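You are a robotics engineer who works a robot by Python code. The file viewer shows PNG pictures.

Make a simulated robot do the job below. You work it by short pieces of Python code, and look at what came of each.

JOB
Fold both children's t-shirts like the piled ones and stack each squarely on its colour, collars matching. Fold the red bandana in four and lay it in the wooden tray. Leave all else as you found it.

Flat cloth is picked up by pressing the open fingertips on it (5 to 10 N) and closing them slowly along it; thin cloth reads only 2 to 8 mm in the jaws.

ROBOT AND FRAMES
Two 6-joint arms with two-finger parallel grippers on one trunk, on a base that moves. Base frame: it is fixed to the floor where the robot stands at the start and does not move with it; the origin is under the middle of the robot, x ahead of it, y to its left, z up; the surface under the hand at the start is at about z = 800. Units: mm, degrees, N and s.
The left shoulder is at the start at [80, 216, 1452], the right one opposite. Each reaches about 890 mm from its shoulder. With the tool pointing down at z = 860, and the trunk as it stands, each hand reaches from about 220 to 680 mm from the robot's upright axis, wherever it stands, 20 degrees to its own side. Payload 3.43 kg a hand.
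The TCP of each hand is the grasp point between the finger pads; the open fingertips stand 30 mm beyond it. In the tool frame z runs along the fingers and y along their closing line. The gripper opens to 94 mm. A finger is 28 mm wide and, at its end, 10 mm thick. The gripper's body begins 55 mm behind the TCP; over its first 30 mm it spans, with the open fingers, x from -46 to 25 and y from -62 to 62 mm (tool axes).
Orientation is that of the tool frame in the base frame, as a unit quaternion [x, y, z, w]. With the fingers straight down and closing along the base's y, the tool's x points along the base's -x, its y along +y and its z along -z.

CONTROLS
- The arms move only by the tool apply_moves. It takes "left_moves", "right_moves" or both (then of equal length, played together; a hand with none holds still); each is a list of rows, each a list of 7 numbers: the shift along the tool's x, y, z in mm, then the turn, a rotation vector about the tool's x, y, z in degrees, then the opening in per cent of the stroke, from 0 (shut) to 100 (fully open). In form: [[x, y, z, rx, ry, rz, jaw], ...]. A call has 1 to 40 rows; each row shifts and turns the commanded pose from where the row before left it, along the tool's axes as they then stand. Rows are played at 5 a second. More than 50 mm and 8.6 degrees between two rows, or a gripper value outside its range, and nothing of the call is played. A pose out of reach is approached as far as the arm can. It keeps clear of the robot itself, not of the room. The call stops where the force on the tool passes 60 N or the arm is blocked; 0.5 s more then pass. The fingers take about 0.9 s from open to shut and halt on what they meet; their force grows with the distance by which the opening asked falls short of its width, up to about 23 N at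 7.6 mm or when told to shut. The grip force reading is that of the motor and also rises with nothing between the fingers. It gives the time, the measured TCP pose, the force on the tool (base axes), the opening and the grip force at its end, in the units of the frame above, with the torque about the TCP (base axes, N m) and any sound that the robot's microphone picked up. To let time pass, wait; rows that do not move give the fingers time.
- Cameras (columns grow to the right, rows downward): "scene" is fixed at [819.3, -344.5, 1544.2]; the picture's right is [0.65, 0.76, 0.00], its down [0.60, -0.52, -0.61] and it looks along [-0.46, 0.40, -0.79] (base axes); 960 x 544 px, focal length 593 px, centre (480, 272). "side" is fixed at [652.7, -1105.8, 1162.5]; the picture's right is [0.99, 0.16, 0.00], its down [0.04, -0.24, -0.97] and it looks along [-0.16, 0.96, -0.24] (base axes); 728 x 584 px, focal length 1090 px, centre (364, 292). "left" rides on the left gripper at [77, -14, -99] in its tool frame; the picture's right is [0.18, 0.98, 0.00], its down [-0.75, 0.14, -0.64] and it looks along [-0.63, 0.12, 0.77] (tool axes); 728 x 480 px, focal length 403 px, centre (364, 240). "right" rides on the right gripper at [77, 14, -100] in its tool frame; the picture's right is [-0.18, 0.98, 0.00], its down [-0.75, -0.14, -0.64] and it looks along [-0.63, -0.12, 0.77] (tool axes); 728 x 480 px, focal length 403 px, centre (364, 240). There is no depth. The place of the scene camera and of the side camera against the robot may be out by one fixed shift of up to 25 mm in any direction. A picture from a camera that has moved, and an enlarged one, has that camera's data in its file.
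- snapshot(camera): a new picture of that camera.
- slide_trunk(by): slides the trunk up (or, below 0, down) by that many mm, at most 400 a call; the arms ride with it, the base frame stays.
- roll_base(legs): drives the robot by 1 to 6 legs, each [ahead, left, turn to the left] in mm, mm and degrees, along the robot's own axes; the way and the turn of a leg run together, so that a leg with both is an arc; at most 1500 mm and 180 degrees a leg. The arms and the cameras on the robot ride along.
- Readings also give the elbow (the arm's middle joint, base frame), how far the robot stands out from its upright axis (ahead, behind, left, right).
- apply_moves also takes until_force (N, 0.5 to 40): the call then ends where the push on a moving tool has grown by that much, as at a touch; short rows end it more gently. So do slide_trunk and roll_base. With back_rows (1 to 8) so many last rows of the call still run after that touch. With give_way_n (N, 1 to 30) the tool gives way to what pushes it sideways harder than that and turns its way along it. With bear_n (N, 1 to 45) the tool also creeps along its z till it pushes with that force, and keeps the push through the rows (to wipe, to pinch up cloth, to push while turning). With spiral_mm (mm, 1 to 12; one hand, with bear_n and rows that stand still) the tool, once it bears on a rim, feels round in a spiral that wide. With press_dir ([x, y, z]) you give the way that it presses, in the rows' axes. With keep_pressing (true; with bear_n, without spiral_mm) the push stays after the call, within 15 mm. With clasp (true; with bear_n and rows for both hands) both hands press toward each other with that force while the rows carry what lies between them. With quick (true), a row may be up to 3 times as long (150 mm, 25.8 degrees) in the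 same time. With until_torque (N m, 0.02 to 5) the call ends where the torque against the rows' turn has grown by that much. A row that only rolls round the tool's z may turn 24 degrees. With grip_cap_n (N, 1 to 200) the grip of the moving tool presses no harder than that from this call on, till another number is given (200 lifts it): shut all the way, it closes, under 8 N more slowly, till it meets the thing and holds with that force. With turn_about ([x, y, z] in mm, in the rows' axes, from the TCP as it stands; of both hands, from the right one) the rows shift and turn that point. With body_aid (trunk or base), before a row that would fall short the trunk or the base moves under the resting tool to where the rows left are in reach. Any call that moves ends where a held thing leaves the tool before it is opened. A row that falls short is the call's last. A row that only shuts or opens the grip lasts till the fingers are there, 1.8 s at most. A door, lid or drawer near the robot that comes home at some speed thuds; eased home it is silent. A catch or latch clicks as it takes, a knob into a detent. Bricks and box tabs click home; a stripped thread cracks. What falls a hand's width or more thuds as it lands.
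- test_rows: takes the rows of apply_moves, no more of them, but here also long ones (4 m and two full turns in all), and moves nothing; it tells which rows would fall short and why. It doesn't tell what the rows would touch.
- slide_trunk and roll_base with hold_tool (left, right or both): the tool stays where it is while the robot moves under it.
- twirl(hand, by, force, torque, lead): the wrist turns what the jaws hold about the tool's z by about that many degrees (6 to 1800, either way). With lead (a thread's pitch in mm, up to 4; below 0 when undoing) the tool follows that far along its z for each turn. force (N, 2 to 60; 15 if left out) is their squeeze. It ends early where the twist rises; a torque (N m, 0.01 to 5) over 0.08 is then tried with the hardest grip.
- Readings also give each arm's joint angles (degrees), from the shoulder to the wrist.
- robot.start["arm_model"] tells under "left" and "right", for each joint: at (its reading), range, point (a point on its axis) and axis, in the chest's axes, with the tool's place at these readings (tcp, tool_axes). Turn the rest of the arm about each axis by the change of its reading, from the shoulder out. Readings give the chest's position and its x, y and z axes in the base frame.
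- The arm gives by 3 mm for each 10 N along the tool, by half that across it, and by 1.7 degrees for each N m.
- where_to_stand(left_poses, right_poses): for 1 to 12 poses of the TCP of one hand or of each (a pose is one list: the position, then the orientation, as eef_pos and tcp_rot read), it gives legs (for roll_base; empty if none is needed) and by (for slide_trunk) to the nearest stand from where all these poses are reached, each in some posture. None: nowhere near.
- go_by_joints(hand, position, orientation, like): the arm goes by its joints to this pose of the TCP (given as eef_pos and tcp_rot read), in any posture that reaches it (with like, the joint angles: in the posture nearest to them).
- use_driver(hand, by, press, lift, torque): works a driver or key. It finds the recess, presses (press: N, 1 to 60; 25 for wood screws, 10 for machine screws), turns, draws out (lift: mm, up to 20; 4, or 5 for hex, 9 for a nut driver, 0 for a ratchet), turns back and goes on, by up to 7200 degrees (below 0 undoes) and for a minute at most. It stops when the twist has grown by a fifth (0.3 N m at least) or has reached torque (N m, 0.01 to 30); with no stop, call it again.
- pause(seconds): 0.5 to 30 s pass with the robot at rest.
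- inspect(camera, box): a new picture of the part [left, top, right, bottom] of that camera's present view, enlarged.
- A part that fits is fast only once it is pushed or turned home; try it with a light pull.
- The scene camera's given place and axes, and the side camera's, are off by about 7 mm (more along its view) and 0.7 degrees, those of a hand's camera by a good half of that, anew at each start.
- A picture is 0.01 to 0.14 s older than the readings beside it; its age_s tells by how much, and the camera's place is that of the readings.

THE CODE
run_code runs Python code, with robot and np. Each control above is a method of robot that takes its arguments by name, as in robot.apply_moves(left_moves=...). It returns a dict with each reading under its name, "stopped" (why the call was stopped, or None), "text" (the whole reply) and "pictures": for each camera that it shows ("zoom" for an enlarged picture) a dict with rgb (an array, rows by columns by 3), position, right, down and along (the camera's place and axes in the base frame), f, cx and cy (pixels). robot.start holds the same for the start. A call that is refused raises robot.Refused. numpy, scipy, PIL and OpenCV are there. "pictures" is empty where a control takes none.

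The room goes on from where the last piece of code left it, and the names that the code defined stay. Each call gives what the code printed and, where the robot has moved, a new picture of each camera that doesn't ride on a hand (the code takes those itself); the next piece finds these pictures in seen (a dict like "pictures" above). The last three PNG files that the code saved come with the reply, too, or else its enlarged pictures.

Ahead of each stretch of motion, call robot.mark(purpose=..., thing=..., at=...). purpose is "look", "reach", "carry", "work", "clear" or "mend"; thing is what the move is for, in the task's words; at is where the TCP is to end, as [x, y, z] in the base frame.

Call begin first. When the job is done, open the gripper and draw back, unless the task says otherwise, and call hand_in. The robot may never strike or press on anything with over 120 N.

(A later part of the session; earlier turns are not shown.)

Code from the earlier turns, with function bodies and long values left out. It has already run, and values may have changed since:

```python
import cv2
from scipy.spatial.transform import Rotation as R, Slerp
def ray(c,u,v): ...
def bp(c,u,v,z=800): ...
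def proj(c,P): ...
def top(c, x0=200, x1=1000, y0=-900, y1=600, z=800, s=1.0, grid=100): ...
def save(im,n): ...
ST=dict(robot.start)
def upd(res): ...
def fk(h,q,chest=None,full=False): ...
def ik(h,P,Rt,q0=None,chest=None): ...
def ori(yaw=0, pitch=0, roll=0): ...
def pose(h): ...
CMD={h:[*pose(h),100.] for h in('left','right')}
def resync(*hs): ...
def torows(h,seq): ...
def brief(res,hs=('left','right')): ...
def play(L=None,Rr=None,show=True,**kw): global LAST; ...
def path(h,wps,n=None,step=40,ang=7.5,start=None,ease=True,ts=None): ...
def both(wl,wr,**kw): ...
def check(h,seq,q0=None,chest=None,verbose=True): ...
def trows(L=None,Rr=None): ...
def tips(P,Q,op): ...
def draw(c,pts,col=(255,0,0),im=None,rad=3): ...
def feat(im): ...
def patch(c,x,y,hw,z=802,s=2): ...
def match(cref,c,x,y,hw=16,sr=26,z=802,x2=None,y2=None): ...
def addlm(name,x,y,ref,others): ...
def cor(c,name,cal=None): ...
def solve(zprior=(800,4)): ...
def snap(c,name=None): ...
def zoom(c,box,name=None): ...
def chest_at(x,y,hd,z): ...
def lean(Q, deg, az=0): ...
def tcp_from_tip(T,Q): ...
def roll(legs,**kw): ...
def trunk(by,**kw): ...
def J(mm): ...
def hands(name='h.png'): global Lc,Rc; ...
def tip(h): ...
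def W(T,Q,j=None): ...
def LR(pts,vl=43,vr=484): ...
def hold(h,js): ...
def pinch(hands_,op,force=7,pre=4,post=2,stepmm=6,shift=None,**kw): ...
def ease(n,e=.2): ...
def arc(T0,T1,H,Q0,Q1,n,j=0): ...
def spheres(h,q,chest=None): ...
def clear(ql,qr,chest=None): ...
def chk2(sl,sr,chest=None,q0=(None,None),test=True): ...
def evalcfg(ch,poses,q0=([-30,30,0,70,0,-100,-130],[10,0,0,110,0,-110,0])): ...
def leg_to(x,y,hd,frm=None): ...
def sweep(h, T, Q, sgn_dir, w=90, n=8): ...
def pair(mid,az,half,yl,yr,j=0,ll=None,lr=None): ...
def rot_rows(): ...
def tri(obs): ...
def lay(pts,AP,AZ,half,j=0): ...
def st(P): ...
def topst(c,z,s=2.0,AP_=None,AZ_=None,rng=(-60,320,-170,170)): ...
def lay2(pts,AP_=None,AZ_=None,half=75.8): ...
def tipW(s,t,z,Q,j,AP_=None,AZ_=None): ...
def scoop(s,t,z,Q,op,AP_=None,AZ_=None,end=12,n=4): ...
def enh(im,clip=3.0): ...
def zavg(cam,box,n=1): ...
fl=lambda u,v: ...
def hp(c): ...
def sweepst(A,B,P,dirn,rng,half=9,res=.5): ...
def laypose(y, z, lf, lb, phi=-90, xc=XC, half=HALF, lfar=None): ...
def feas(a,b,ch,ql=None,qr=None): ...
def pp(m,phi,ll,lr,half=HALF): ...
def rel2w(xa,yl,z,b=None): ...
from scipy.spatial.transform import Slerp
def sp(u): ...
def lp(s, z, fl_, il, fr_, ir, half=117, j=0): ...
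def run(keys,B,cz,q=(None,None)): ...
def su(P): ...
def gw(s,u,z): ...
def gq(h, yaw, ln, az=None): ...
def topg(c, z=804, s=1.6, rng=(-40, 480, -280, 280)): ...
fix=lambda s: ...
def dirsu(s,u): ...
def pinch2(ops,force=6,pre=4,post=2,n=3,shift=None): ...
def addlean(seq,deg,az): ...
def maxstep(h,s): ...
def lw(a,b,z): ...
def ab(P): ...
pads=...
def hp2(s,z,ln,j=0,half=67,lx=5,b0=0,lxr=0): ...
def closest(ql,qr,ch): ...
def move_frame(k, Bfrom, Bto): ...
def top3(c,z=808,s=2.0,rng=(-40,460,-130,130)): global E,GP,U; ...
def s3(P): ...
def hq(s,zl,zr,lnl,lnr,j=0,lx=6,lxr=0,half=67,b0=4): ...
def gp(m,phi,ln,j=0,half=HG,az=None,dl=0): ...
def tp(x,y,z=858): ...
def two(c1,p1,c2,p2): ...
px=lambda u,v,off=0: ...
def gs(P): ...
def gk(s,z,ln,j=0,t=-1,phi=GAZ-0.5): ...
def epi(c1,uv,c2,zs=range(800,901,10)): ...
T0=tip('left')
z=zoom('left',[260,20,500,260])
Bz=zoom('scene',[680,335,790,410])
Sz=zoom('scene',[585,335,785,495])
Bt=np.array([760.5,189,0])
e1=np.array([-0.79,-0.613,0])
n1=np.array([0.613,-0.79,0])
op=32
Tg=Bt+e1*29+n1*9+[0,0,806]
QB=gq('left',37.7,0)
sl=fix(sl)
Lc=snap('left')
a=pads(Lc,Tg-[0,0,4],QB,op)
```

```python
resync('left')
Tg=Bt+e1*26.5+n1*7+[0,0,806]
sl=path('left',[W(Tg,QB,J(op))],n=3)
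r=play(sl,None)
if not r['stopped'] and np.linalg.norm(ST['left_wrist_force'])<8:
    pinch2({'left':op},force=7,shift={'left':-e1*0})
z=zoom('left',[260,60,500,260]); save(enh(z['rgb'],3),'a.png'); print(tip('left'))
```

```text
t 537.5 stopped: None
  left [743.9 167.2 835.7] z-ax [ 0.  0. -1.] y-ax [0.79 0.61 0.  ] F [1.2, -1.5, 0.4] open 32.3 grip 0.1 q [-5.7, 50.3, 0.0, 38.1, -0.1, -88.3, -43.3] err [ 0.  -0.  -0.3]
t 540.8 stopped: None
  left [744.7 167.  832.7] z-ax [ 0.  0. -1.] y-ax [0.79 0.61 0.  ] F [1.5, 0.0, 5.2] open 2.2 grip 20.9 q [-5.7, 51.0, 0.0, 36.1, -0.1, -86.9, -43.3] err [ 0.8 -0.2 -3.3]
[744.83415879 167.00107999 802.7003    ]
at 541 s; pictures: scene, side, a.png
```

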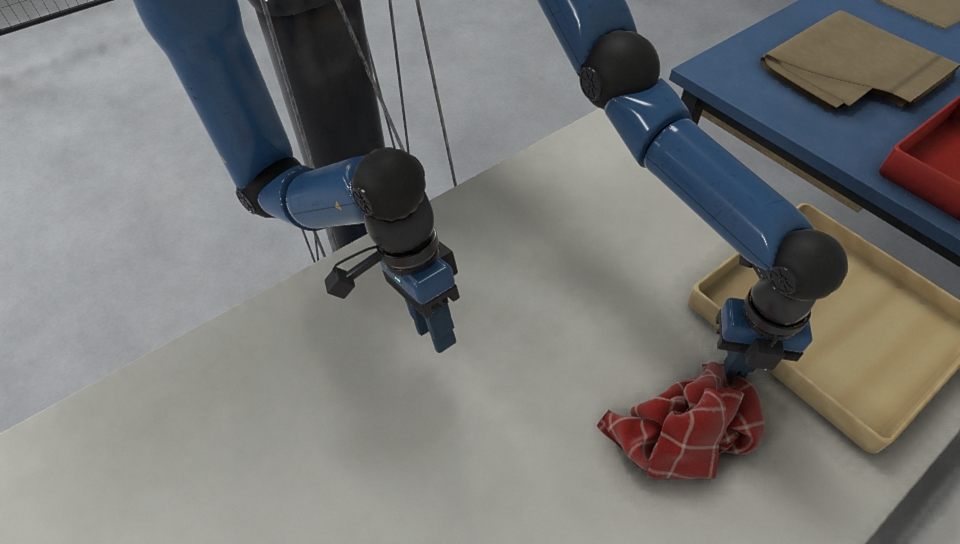

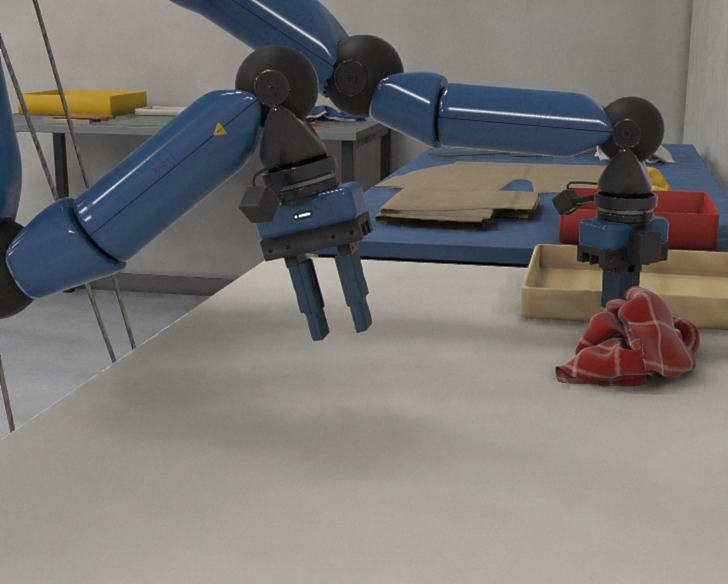

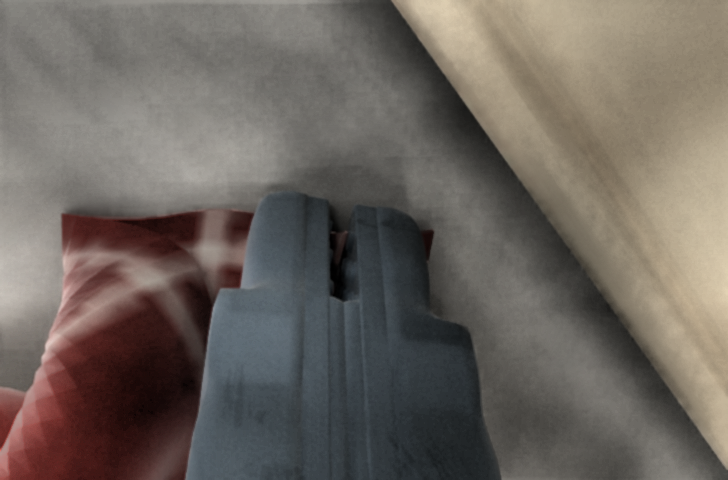

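```python
x,y,hd=ST['robot x, y, heading']; T1=tip('left')+[0,0,113]
wp=[W(T1+[-25,-15,70],gq('left',42,14,az=-15),0),W([665,115,1170],gq('left',52,45,az=-15),0),W([620,100,1380],gq('left',60,75,az=-15),0)]
st=W(T1,QB,0); sl=path('left',wp,step=28,ang=6,start=st); w,_=check('left',sl,chest=chest_at(x,y,hd,1400))
if w<1:
    robot.mark(purpose='carry',thing='red bandana',at=[float(v) for v in sl[-1][0]])
    r=trunk(110); print(ST['left_opening'])
    if not r['stopped'] and ST['left_opening']>0.8:
        sl=path('left',wp,step=28,ang=6); r=play(sl,None)
Rc=snap('right'); Lc=snap('left'); save(np.vstack([Lc['rgb'],Rc['rgb']]),'h.png')
```

```text
left n 17 worst 0.0 min [ -19.   25.    0.   44.   -6. -103.  -42.] max [ -6.  48.   0. 142.   2. -90. -15.] maxstep 17.4
None [40.6, 51.0, 1399.7] [743.8, 167.1, 938.1] [462.6, -124.8, 1007.0]
2.2
t 546.7 stopped: None
  left [ 591.3  109.3 1388.5] z-ax [ 0.93 -0.25 -0.26] y-ax [0.32 0.92 0.25] F [1.1, -1.0, -2.6] open 2.2 grip 21.6 q [-17.5, 35.2, 0.0, 143.0, -5.5, -103.0, -14.7] err [-0.7  1.8  0.7]
at 547 s; pictures: scene, side, h.png
```

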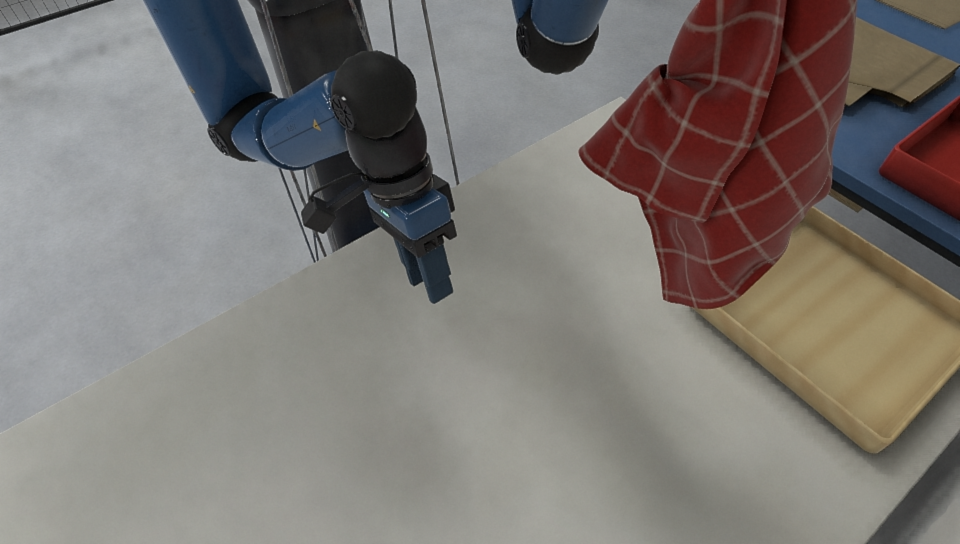

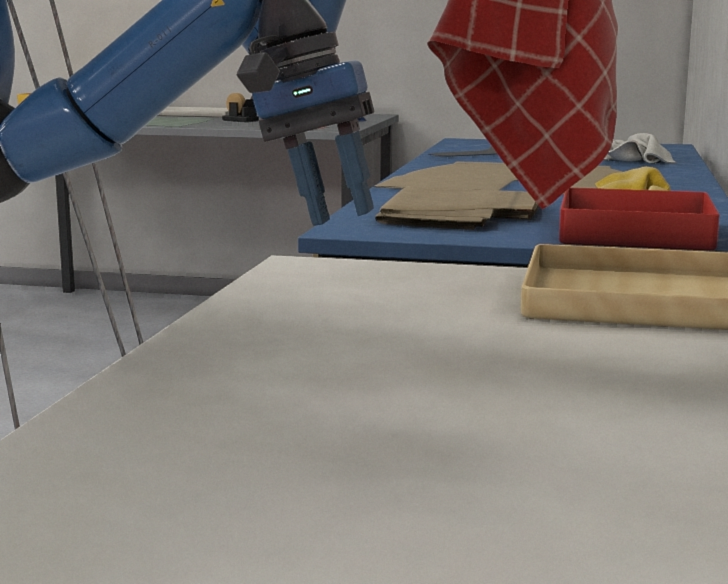

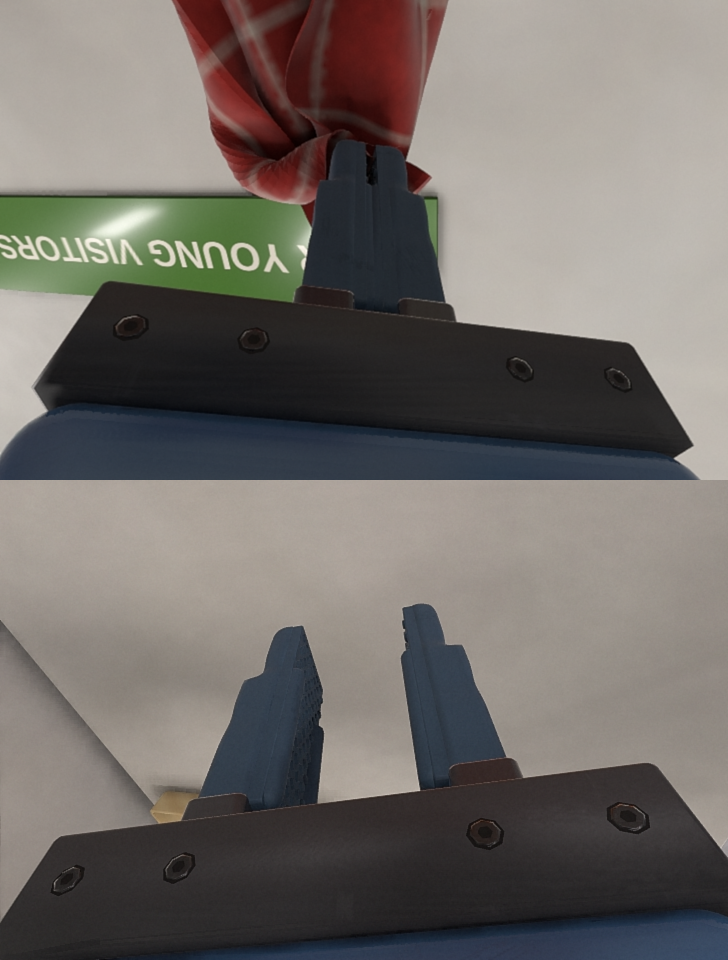

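```python
import time
time.sleep(1.5)
S1z=zoom('scene',[560,0,880,320]); D1z=zoom('side',[415,0,645,220]); 
save(enh(S1z['rgb'],2),'a.png'); save(enh(D1z['rgb'],2),'b.png')
time.sleep(0.4)
D2z=zoom('side',[415,0,645,220]); save(np.abs(D1z['rgb'].astype(int)-D2z['rgb']).clip(0,255).astype(np.uint8),'c.png')
```

```text
at 549 s; pictures: a.png, b.png, c.png
```

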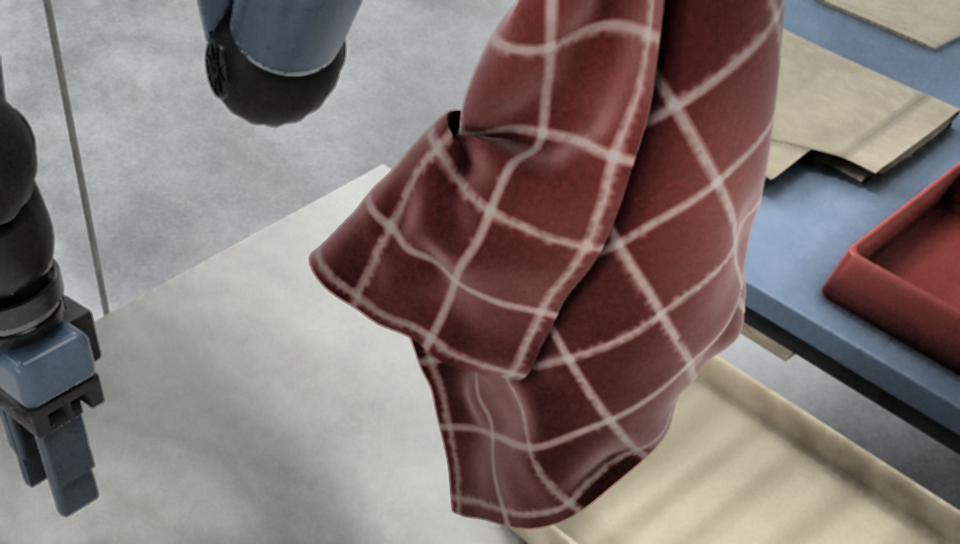

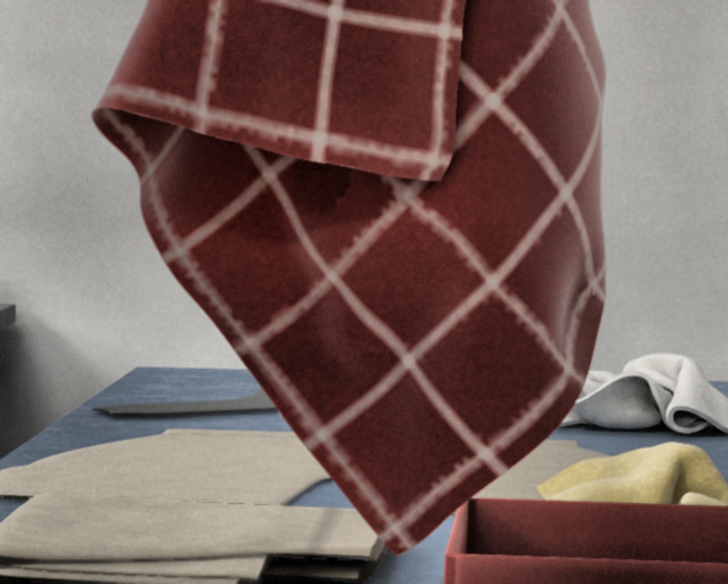

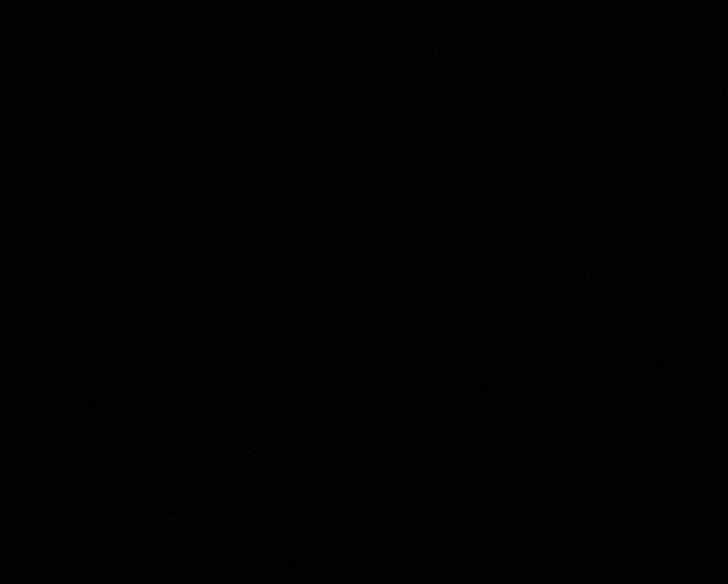

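```python
P={}
for nm,a,b in [('corner',(527,378),(442,181)),('cx',(518,369),(438,162)),('edge1',(548,315),(447,30)),('bot1',(430,343),(320,141)),('bot2',(358,296),(202,112)),('botfold',(311,262),(95,112)),('in11',(457,275),(335,14)),('tip',(453,512),(398,553)),('tipx',(458,503),(396,535)),('b1',(572,360),(406,195)),('b2',(660,316),(492,101)),('b3',(606,421),(492,285))]:
    X,r_=tri([(S1z,a),(D1z,b)]); P[nm]=X; print(nm,X,r_)
print(tip('left'),np.linalg.norm(P['corner']-tip('left')),np.linalg.norm(P['tip']-tip('left')),np.linalg.norm(P['cx']-P['edge1']),np.linalg.norm(P['cx']-P['bot1']),np.linalg.norm(P['bot2']-P['bot1']))
```

```text
corner [ 662.2   68.4 1108.5] [0.5 0.5]
cx [ 659.    62.  1116.4] [0.8 0.8]
edge1 [ 662.1   57.7 1165.2] [1.4 1.4]
bot1 [ 615.6   34.7 1123.9] [0.9 0.9]
bot2 [ 570.8   22.9 1134.7] [0.4 0.4]
botfold [ 531.    25.5 1133.6] [1.8 1.8]
in11 [ 617.9   39.2 1171.5] [0.7 0.7]
tip [651.4  71.8 960.7] [0.2 0.2]
tipx [650.5  75.5 967.3] [0.5 0.5]
b1 [ 657.3  113.5 1098. ] [9.9 9.9]
b2 [ 686.9  136.7 1136.6] [6. 6.]
b3 [ 691.5  121.7 1063. ] [7.2 7.2]
[ 619.30487516  101.74619758 1380.84055902] 277.7072932365032 422.42746255880354 49.087065506098405 51.81795055769765 47.57015871321017
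at 549 s; pictures: none, as the robot has not moved
```

```python
z=zoom('left',[160,0,480,240]); save(enh(z['rgb'],3),'a.png')
Sc=snap('scene'); z=zoom('scene',[640,0,880,130]); save(enh(z['rgb'],3),'b.png')
```

```text
at 549 s; pictures: a.png, b.png
```

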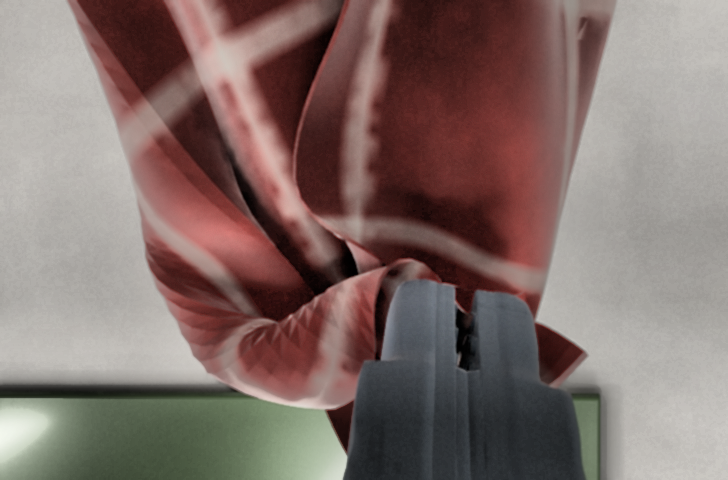

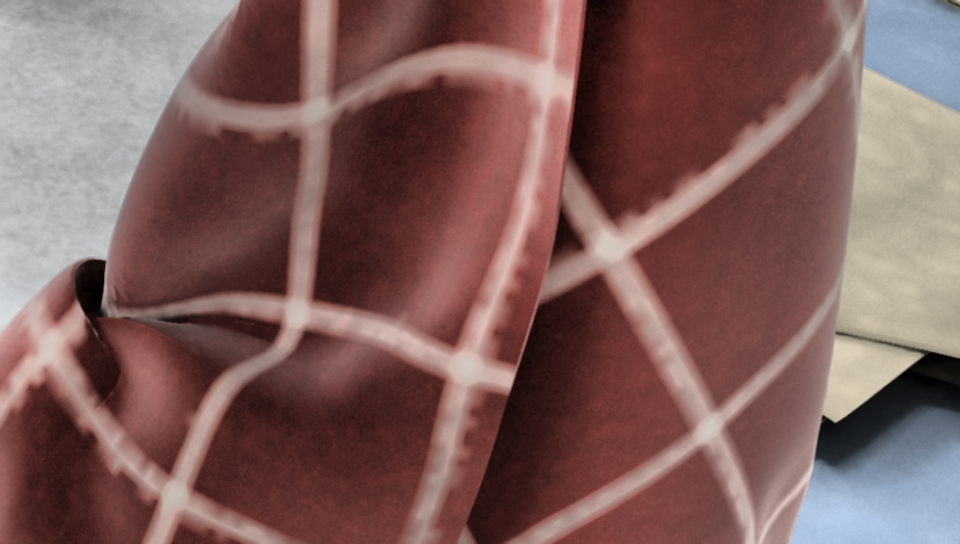

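```python
sp=[(445,428),(430,362),(490,433),(530,447),(506,512),(578,505),(606,421),(572,360),(660,316),(640,452),(617,243),(720,185),(672,103),(690,365)]
dp={'10':(318,435),'20':(247,345),'01':(487,455),'02':(570,370),'11':(410,360),'21':(332,272),'12':(492,285),'22':(406,195),'13':(565,192),'23':(492,101),'24':(560,8),'03':(592,285)}
for k,b in dp.items():
    o=[(tri([(S1z,a),(D1z,b)]),a) for a in sp]; o=[(x[0][1][0],tuple(x[0][0]),x[1]) for x in o if x[0][1][0]<2.0]
    print(k,[(float(a),[float(v) for v in b_],c) for a,b_,c in o])
```

```text
10 [(0.2, [617.0, 89.9, 1005.4], (445, 428))]
20 [(0.7, [586.9, 98.6, 1040.4], (430, 362))]
01 [(0.5, [684.9, 67.2, 1001.8], (506, 512))]
02 [(1.6, [716.9, 78.4, 1034.8], (578, 505)), (0.1, [719.3, 147.6, 1028.4], (640, 452))]
11 [(1.0, [651.6, 80.6, 1038.0], (490, 433))]
21 []
12 [(0.1, [682.7, 62.9, 1069.2], (530, 447))]
22 []
13 [(0.2, [709.3, 78.0, 1104.7], (606, 421)), (1.3, [714.7, 154.9, 1101.2], (690, 365))]
23 [(1.1, [680.3, 67.5, 1138.9], (572, 360))]
24 [(1.8, [696.6, -35.9, 1172.8], (490, 433)), (0.3, [704.4, 88.4, 1174.4], (660, 316))]
03 [(1.1, [725.1, 111.0, 1066.2], (640, 452))]
at 549 s; pictures: none, as the robot has not moved
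```

```python
c0=P['cx'].copy(); uF=np.array([-0.85,-0.53,0]); uF/=np.linalg.norm(uF); nF=np.array([uF[1],-uF[0],0]); vF=np.array([0,0,1.]); print(nF)
F=lambda u,n,v: c0+u*uF+n*nF+v*vF
def Fi(X): d=np.array(X)-c0; return np.round([d@uF,d@nF,d@vF],1)
QD=ori(41,138); fD=QD.apply([0,0,1]); TD=F(14,-1,12)
resync()
wp=[W([470,-120,1010],ori(65,55),J(28)),W(TD-fD*130+[0,-25,15],ori(45,110),J(28)),W(TD-fD*62,QD,J(28))]
sr=path('right',wp,step=35,ang=7.5); w,qs=check('right',sr)
sr2=path('right',[W(TD,QD,J(28))],n=5,start=sr[-1]); w2,qs2=check('right',sr2,qs[-1])
print(chk2(hold('left',[0]*len(sr)),sr), np.round(qs[-1]),np.round(qs2[-1]))
print([tuple(np.round(p+30*q.apply([0,0,1]))) for p,q,j in sr[::3]])
```

```text
[-0.52910129  0.84855867  0.        ]
right n 20 worst 0.0 min [ -16.  -10.    0.   57.   -0. -114. -153.] max [ 23.  13.   0. 130. 161. -54. -67.] maxstep 14.2
right n 5 worst 0.0 min [ -19.   13.    0.   57.  161.  -72. -153.] max [ -17.   16.    0.   61.  162.  -65. -153.] maxstep 2.2
left n 20 worst 0.0 min [ -18.   35.    0.  143.   -6. -103.  -15.] max [ -18.   35.    0.  143.   -6. -103.  -15.] maxstep 0.0
right n 20 worst 0.0 min [ -16.  -10.    0.   57.   -0. -114. -153.] max [ 23.  13.   0. 130. 161. -54. -67.] maxstep 14.2
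clearance min 193 at 19 end 193
every row is in reach
True [ -16.   13.    0.   57.  161.  -73. -153.] [ -19.   16.    0.   61.  162.  -65. -153.]
[(np.float64(470.0), np.float64(-126.0), np.float64(980.0)), (np.float64(468.0), np.float64(-128.0), np.float64(991.0)), (np.float64(469.0), np.float64(-123.0), np.float64(1005.0)), (np.float64(485.0), np.float64(-109.0), np.float64(1019.0)), (np.float64(538.0), np.float64(-68.0), np.float64(1033.0)), (np.float64(586.0), np.float64(-23.0), np.float64(1049.0)), (np.float64(614.0), np.float64(21.0), np.float64(1079.0))]
at 549 s; pictures: scene, side
```

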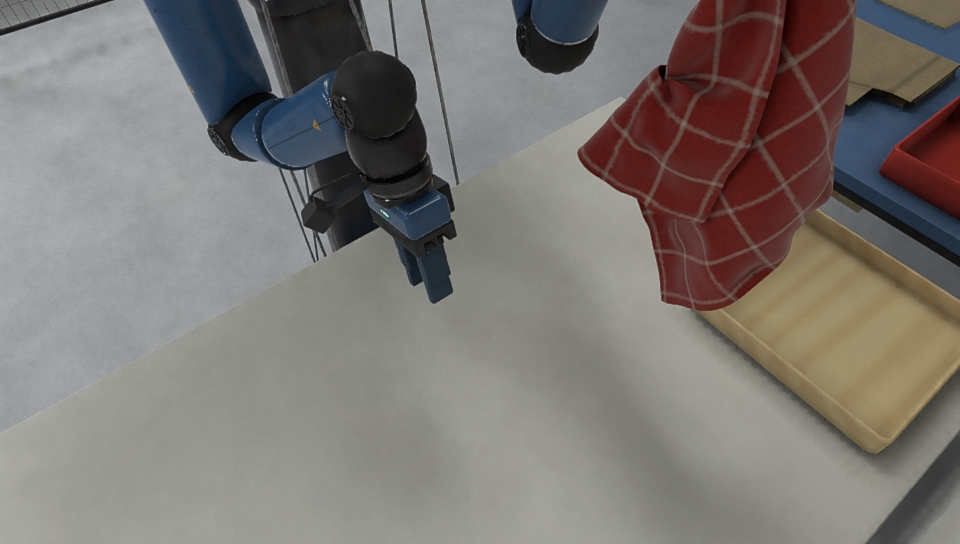

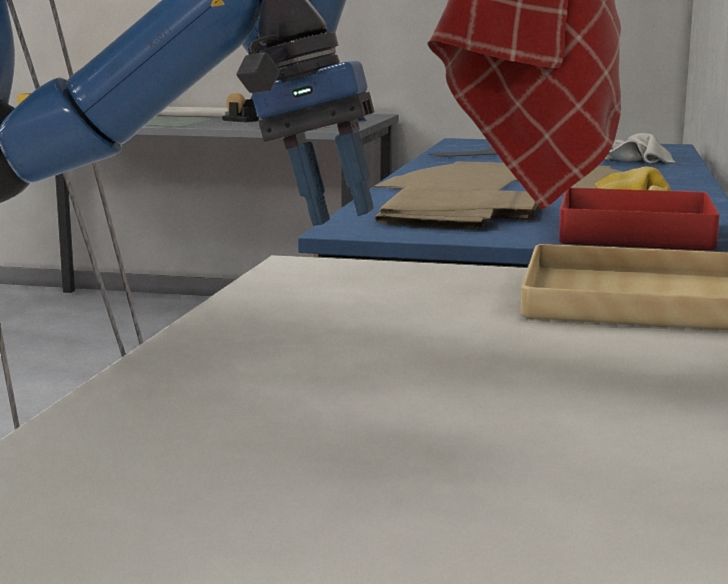

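```python
print([j['range'] for j in robot.start['arm_model']['right']['joints']] if 'joints' in robot.start['arm_model']['right'] else robot.start['arm_model']['right'].keys())
lo=[]
for q in qs:
    a,ra=spheres('right',q,None); m=(a[:,0]>150); lo.append(round(float((a[m,2]-ra[m]).min())))
print(lo)
a,ra=spheres('right',qs[-1],None); print(np.round(np.c_[a,ra]))
```

```text
dict_keys(['at', 'range', 'point', 'axis', 'slides', 'tcp', 'tool_axes'])
[975, 978, 982, 986, 989, 993, 997, 1000, 985, 969, 953, 938, 925, 913, 903, 896, 886, 871, 859, 856]
[[ 1.080e+02 -1.680e+02  1.400e+03  5.200e+01]
 [ 1.240e+02 -1.650e+02  1.351e+03  5.200e+01]
 [ 1.410e+02 -1.610e+02  1.301e+03  5.200e+01]
 [ 1.570e+02 -1.570e+02  1.252e+03  5.200e+01]
 [ 1.730e+02 -1.530e+02  1.203e+03  5.200e+01]
 [ 1.890e+02 -1.490e+02  1.153e+03  5.200e+01]
 [ 2.050e+02 -1.460e+02  1.104e+03  5.200e+01]
 [ 2.210e+02 -1.420e+02  1.055e+03  5.200e+01]
 [ 2.210e+02 -1.420e+02  1.055e+03  4.500e+01]
 [ 2.560e+02 -1.340e+02  1.036e+03  4.500e+01]
 [ 2.900e+02 -1.260e+02  1.018e+03  4.500e+01]
 [ 3.250e+02 -1.170e+02  9.990e+02  4.500e+01]
 [ 3.600e+02 -1.090e+02  9.810e+02  4.500e+01]
 [ 3.940e+02 -1.010e+02  9.630e+02  4.500e+01]
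 [ 4.290e+02 -9.300e+01  9.440e+02  4.500e+01]
 [ 4.630e+02 -8.500e+01  9.260e+02  4.500e+01]
 [ 4.980e+02 -7.700e+01  9.080e+02  4.500e+01]
 [ 2.210e+02 -1.420e+02  1.055e+03  5.800e+01]
 [ 4.980e+02 -7.700e+01  9.080e+02  5.200e+01]
 [ 5.250e+02 -5.200e+01  9.490e+02  4.200e+01]
 [ 5.410e+02 -3.900e+01  9.710e+02  4.200e+01]
 [ 5.360e+02 -1.000e+00  9.950e+02  3.200e+01]
 [ 5.780e+02 -4.900e+01  9.950e+02  3.200e+01]
 [ 5.450e+02 -3.500e+01  1.019e+03  2.400e+01]
 [ 5.450e+02  1.700e+01  1.015e+03  2.000e+01]
 [ 5.970e+02 -4.300e+01  1.015e+03  2.000e+01]
 [ 5.860e+02  0.000e+00  1.038e+03  2.600e+01]
 [ 6.010e+02  1.300e+01  1.060e+03  2.200e+01]
 [ 6.100e+02  2.100e+01  1.073e+03  1.600e+01]
 [ 5.850e+02  1.700e+01  9.240e+02  2.200e+01]
 [ 5.610e+02 -3.000e+00  9.280e+02  1.400e+01]]
at 549 s; pictures: none, as the robot has not moved
```

```python
print(robot.start['arm_model']['right']['range'])
robot.mark(purpose='reach',thing='red bandana',at=[float(v) for v in tcp_from_tip(TD,QD)])
play(None,sr)
Rc=snap('right'); a=pads(Rc,TD,QD,28)
for k,X in P.items():
    p=proj(Rc,X); cv2.circle(a,(int(p[0]),int(p[1])),2,(0,255,0),-1); cv2.putText(a,k,(int(p[0])+3,int(p[1])),0,.35,(0,255,0),1)
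save(cv2.resize(a,None,fx=1.6,fy=1.6),'a.png')
S1z=zoom('scene',[560,0,880,320]); D1z=zoom('side',[415,0,645,220]); save(enh(S1z['rgb'],2),'b.png'); save(enh(D1z['rgb'],2),'c.png')
```

```text
[[-107.0, 107.0], [-66.0, 124.0], [0.0, 0.0], [2.0, 147.0], [-164.0, 164.0], [-115.0, 115.0], [-172.0, 172.0]]
t 554.3 stopped: None
  right [ 601.2   14.1 1059.8] z-ax [0.51 0.44 0.74] y-ax [-0.65  0.76  0.  ] F [-0.5, -0.5, 0.1] open 29.1 grip 0.0 q [-16.5, 12.7, 0.0, 56.7, 161.1, -72.8, -153.1] err [ 0.   0.7 -0.2]
at 555 s; pictures: scene, side, a.png, b.png, c.png
```

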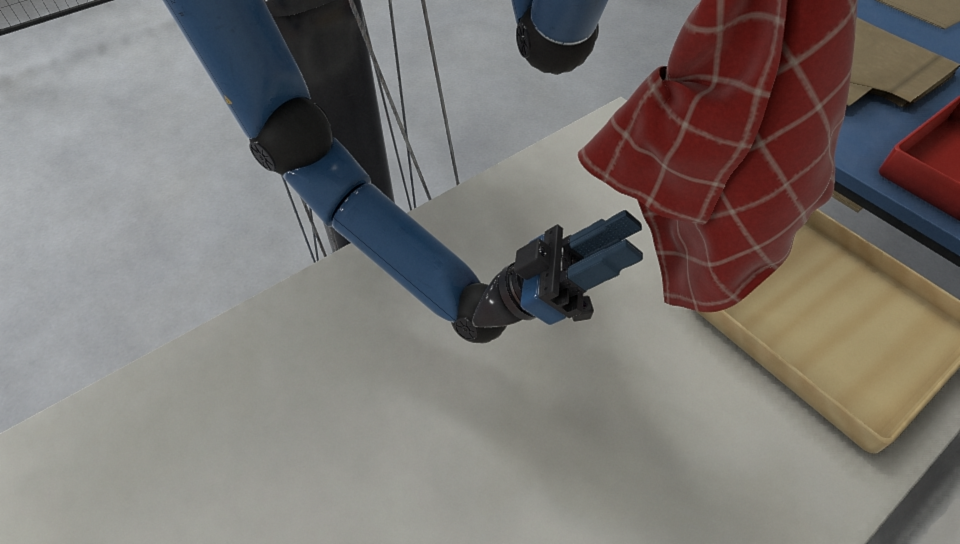

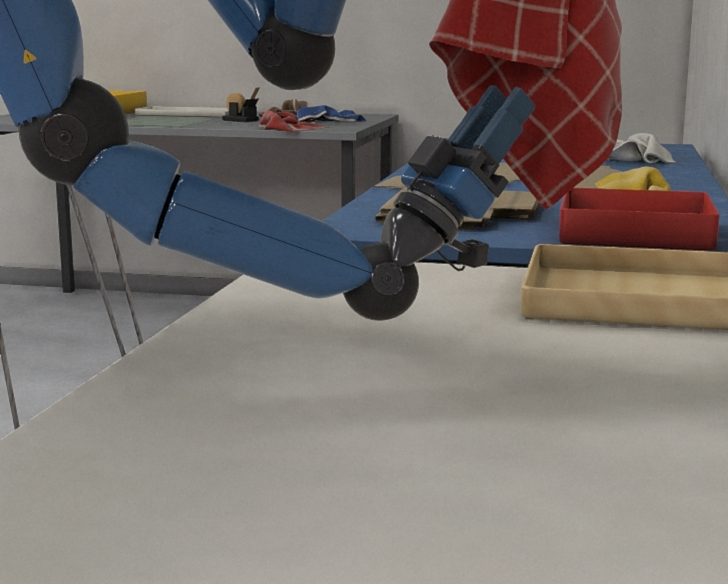

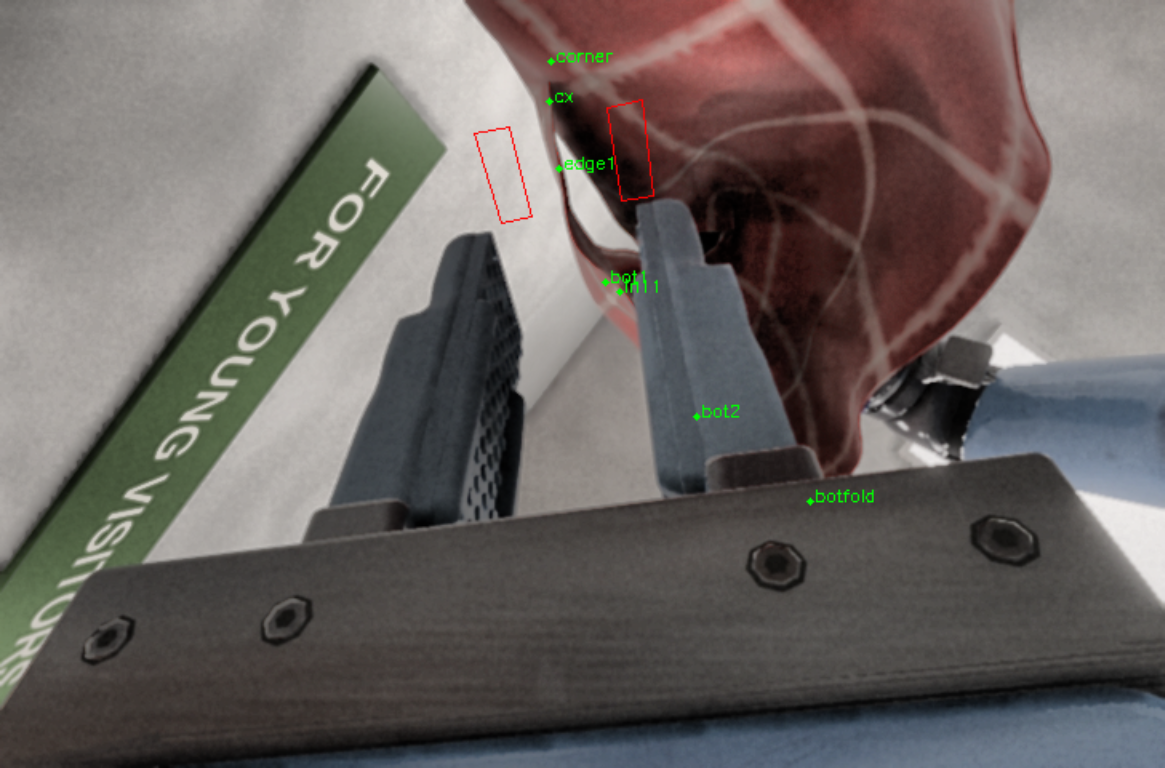

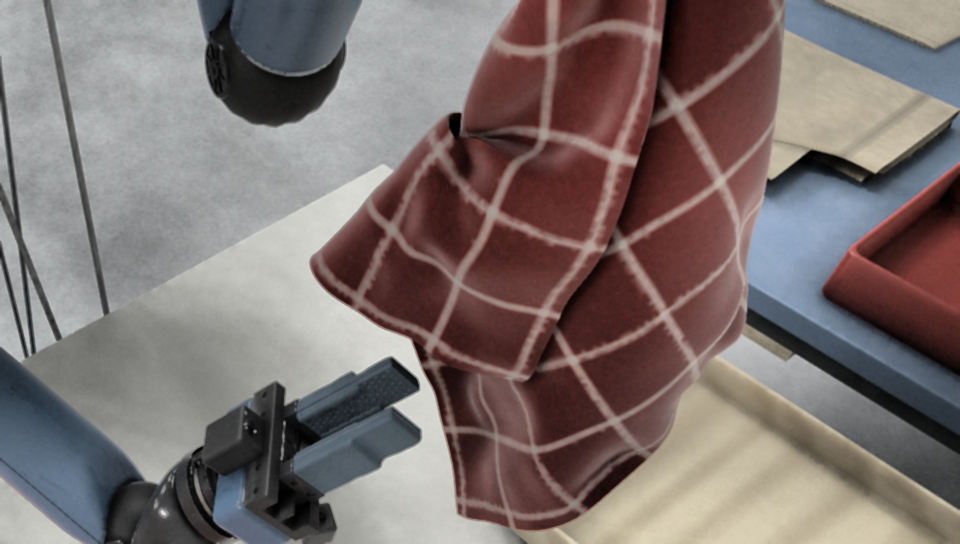

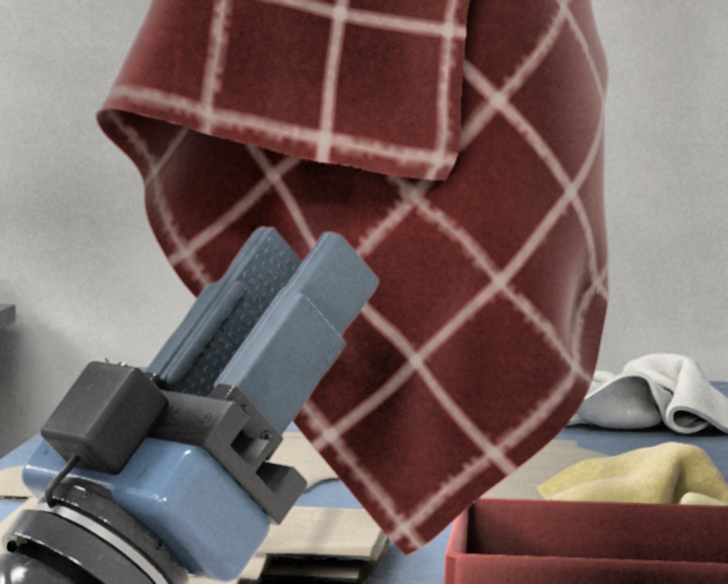

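```python
resync('right'); TD=F(17,-3.5,13)
sr=path('right',[W(TD-fD*30+nF*3,QD,J(28)),W(TD,QD,J(28))],n=6); print(check('right',sr)[0])
play(None,sr)
Rc=snap('right'); save(cv2.resize(enh(Rc['rgb']),None,fx=1.5,fy=1.5),'a.png')
S1z=zoom('scene',[620,120,800,300]); D1z=zoom('side',[470,0,620,130]); save(enh(S1z['rgb'],2),'b.png'); save(enh(D1z['rgb'],2),'c.png')
```

```text
right n 6 worst 0.0 min [ -19.   13.    0.   57.  161.  -72. -153.] max [ -17.   16.    0.   62.  161.  -65. -152.] maxstep 1.8
1.766334011021969e-11
t 556.2 stopped: None
  right [ 631.1   37.1 1107.6] z-ax [0.51 0.44 0.74] y-ax [-0.65  0.76  0.  ] F [-0.1, -1.9, -0.5] open 29.1 grip 0.1 q [-18.6, 15.5, 0.0, 62.1, 161.3, -64.5, -152.2] err [-0.2  0.2  0.5]
at 557 s; pictures: scene, side, a.png, b.png, c.png
```

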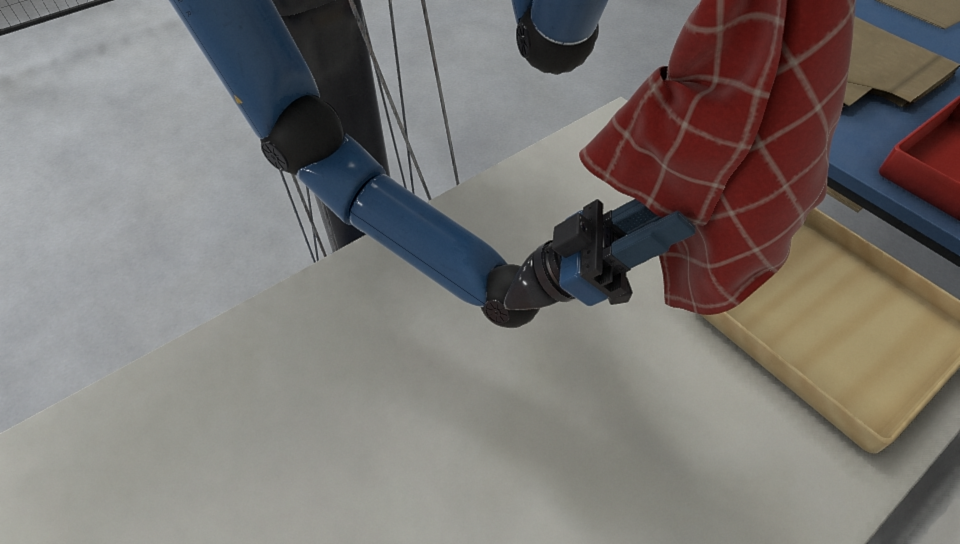

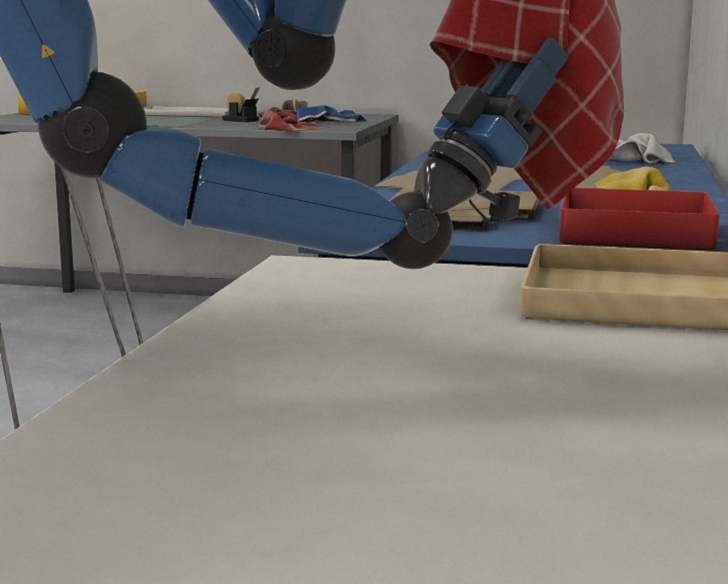

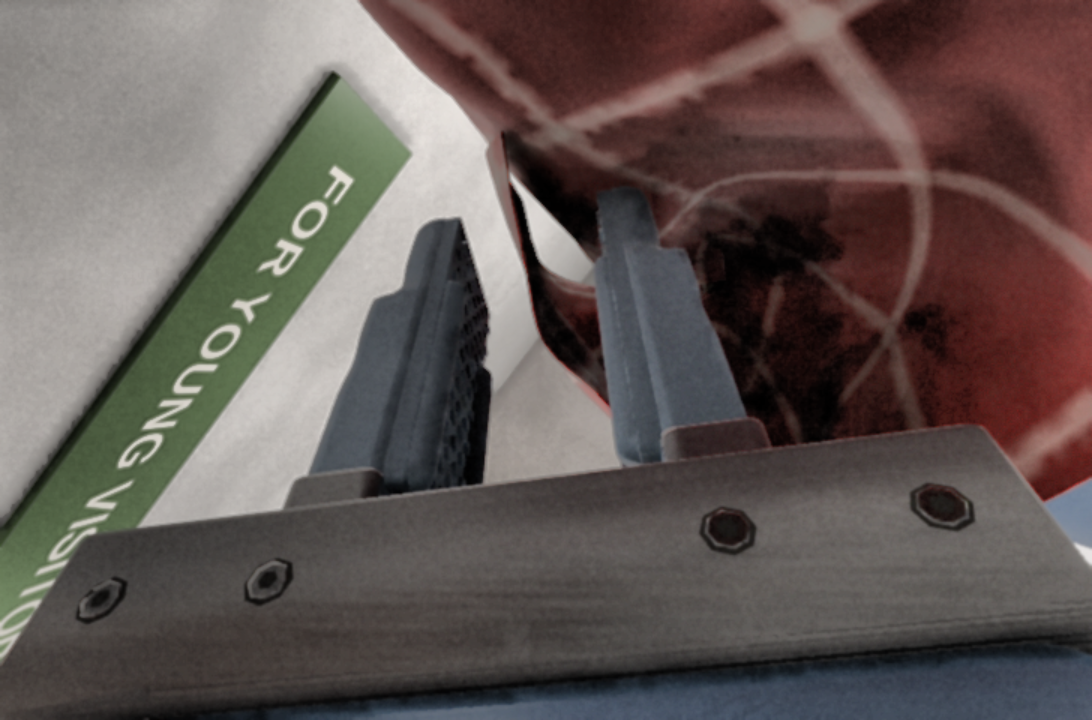

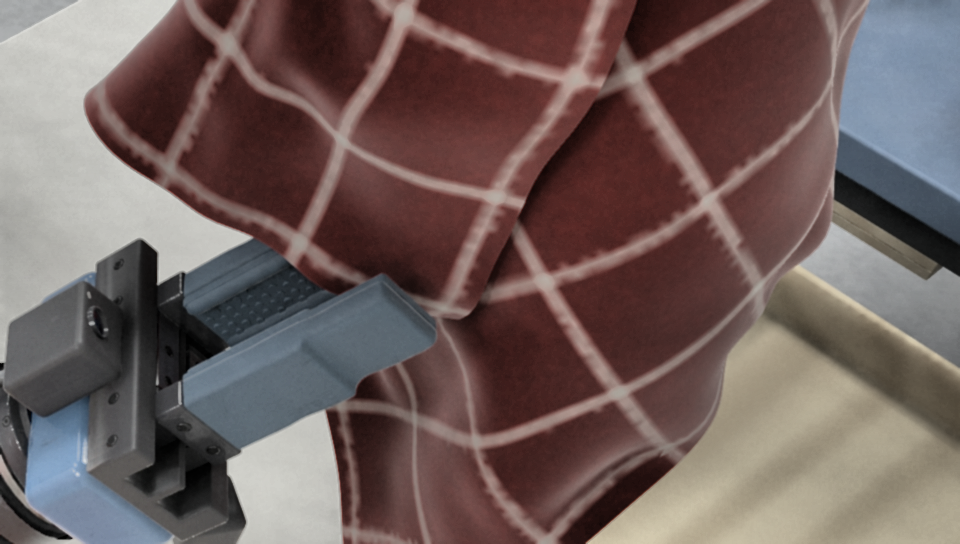

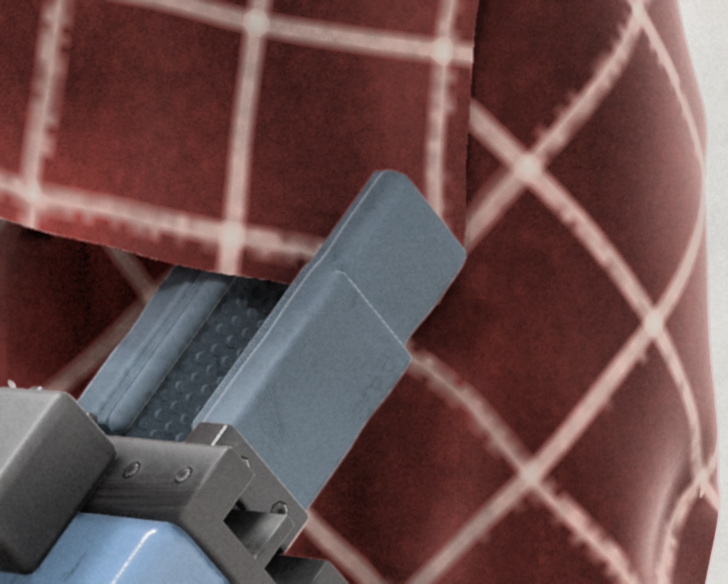

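```python
resync('right')
robot.mark(purpose='reach',thing='red bandana',at=[float(v) for v in CMD['right'][0]])
play(None,hold('right',[J(20),J(14),0,0]))
Rc=snap('right'); save(cv2.resize(enh(Rc['rgb']),None,fx=1.5,fy=1.5),'a.png')
resync()
TL0,TR0=tip('left'),tip('right'); QL0,QR0=CMD['left'][1],CMD['right'][1]
def spread(n,M1,d1,QL1,QR1):
    M0=(TL0+TR0)/2; v0=TL0-TR0; d0=np.linalg.norm(v0); v0=v0/d0; v1=np.array([0.05,1,0]); v1=v1/np.linalg.norm(v1)
    ax=np.cross(v0,v1); an=np.arccos(v0@v1); ax/=np.linalg.norm(ax)
    sL=Slerp([0,1],R.concatenate([QL0,QL1])); sR=Slerp([0,1],R.concatenate([QR0,QR1])); a=[];b=[]
    for u in ease(n):
        u=min(u,1); v=R.from_rotvec(ax*an*u).apply(v0); M=M0+(np.array(M1)-M0)*u; d=d0+(d1-d0)*u-25*np.sin(np.pi*u)
        a.append(W(M+v*d/2,sL(u),0)); b.append(W(M-v*d/2,sR(u),0))
    return a,b
for M1,pl,pr,rl in [((650,-50,1200),20,10,40),((670,-50,1200),15,5,45),((650,-50,1200),10,0,50)]:
    sl,sr=spread(24,M1,280,ori(0,pl,-rl),ori(0,pr,rl)); print(M1,pl,pr,rl,maxstep('left',sl),maxstep('right',sr)); chk2(sl,sr,test=False)
```

```text
t 567.7 stopped: None
  right [ 630.9   36.7 1107.5] z-ax [0.51 0.44 0.74] y-ax [-0.66  0.75  0.  ] F [-0.6, -1.3, 0.3] open 6.4 grip 4.4 q [-18.5, 15.4, 0.0, 62.2, 161.3, -64.4, -152.1] err [-0.2 -0.4 -0.1]
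(650, -50, 1200) 20 10 40 (np.float64(11.9), np.float64(3.6)) (np.float64(15.6), np.float64(6.2))
left n 24 worst 8.6 min [ -17.   35.    0.  107.   -5. -115.  -14.] max [   1.   39.    0.  143.   44. -103.   25.] maxstep 3.0
right n 24 worst 46.4 min [ -18.    1.    0.   63.   56. -115. -151.] max [ 17.  40.   0. 115. 161. -36.  15.] maxstep 18.8
clearance min 184 at 0 end 256
(670, -50, 1200) 15 5 45 (np.float64(12.5), np.float64(4.0)) (np.float64(15.7), np.float64(6.4))
left n 24 worst 6.0 min [ -17.   35.    0.   98.   -5. -115.  -14.] max [   2.   40.    0.  143.   50. -103.   25.] maxstep 3.4
right n 24 worst 41.8 min [ -18.    2.    0.   63.   59. -115. -151.] max [ 17.  45.   0. 111. 161. -38.  15.] maxstep 18.6
clearance min 184 at 0 end 257
(650, -50, 1200) 10 0 50 (np.float64(12.4), np.float64(4.3)) (np.float64(15.8), np.float64(6.6))
left n 24 worst 10.1 min [ -17.   35.    0.   98.   -5. -115.  -14.] max [   4.   39.    0.  143.   57. -103.   30.] maxstep 4.0
right n 24 worst 49.6 min [ -18.    2.    0.   63.   64. -115. -151.] max [ 18.  43.   0. 111. 161. -38.  21.] maxstep 18.6
clearance min 184 at 0 end 255
at 568 s; pictures: scene, side, a.png
```

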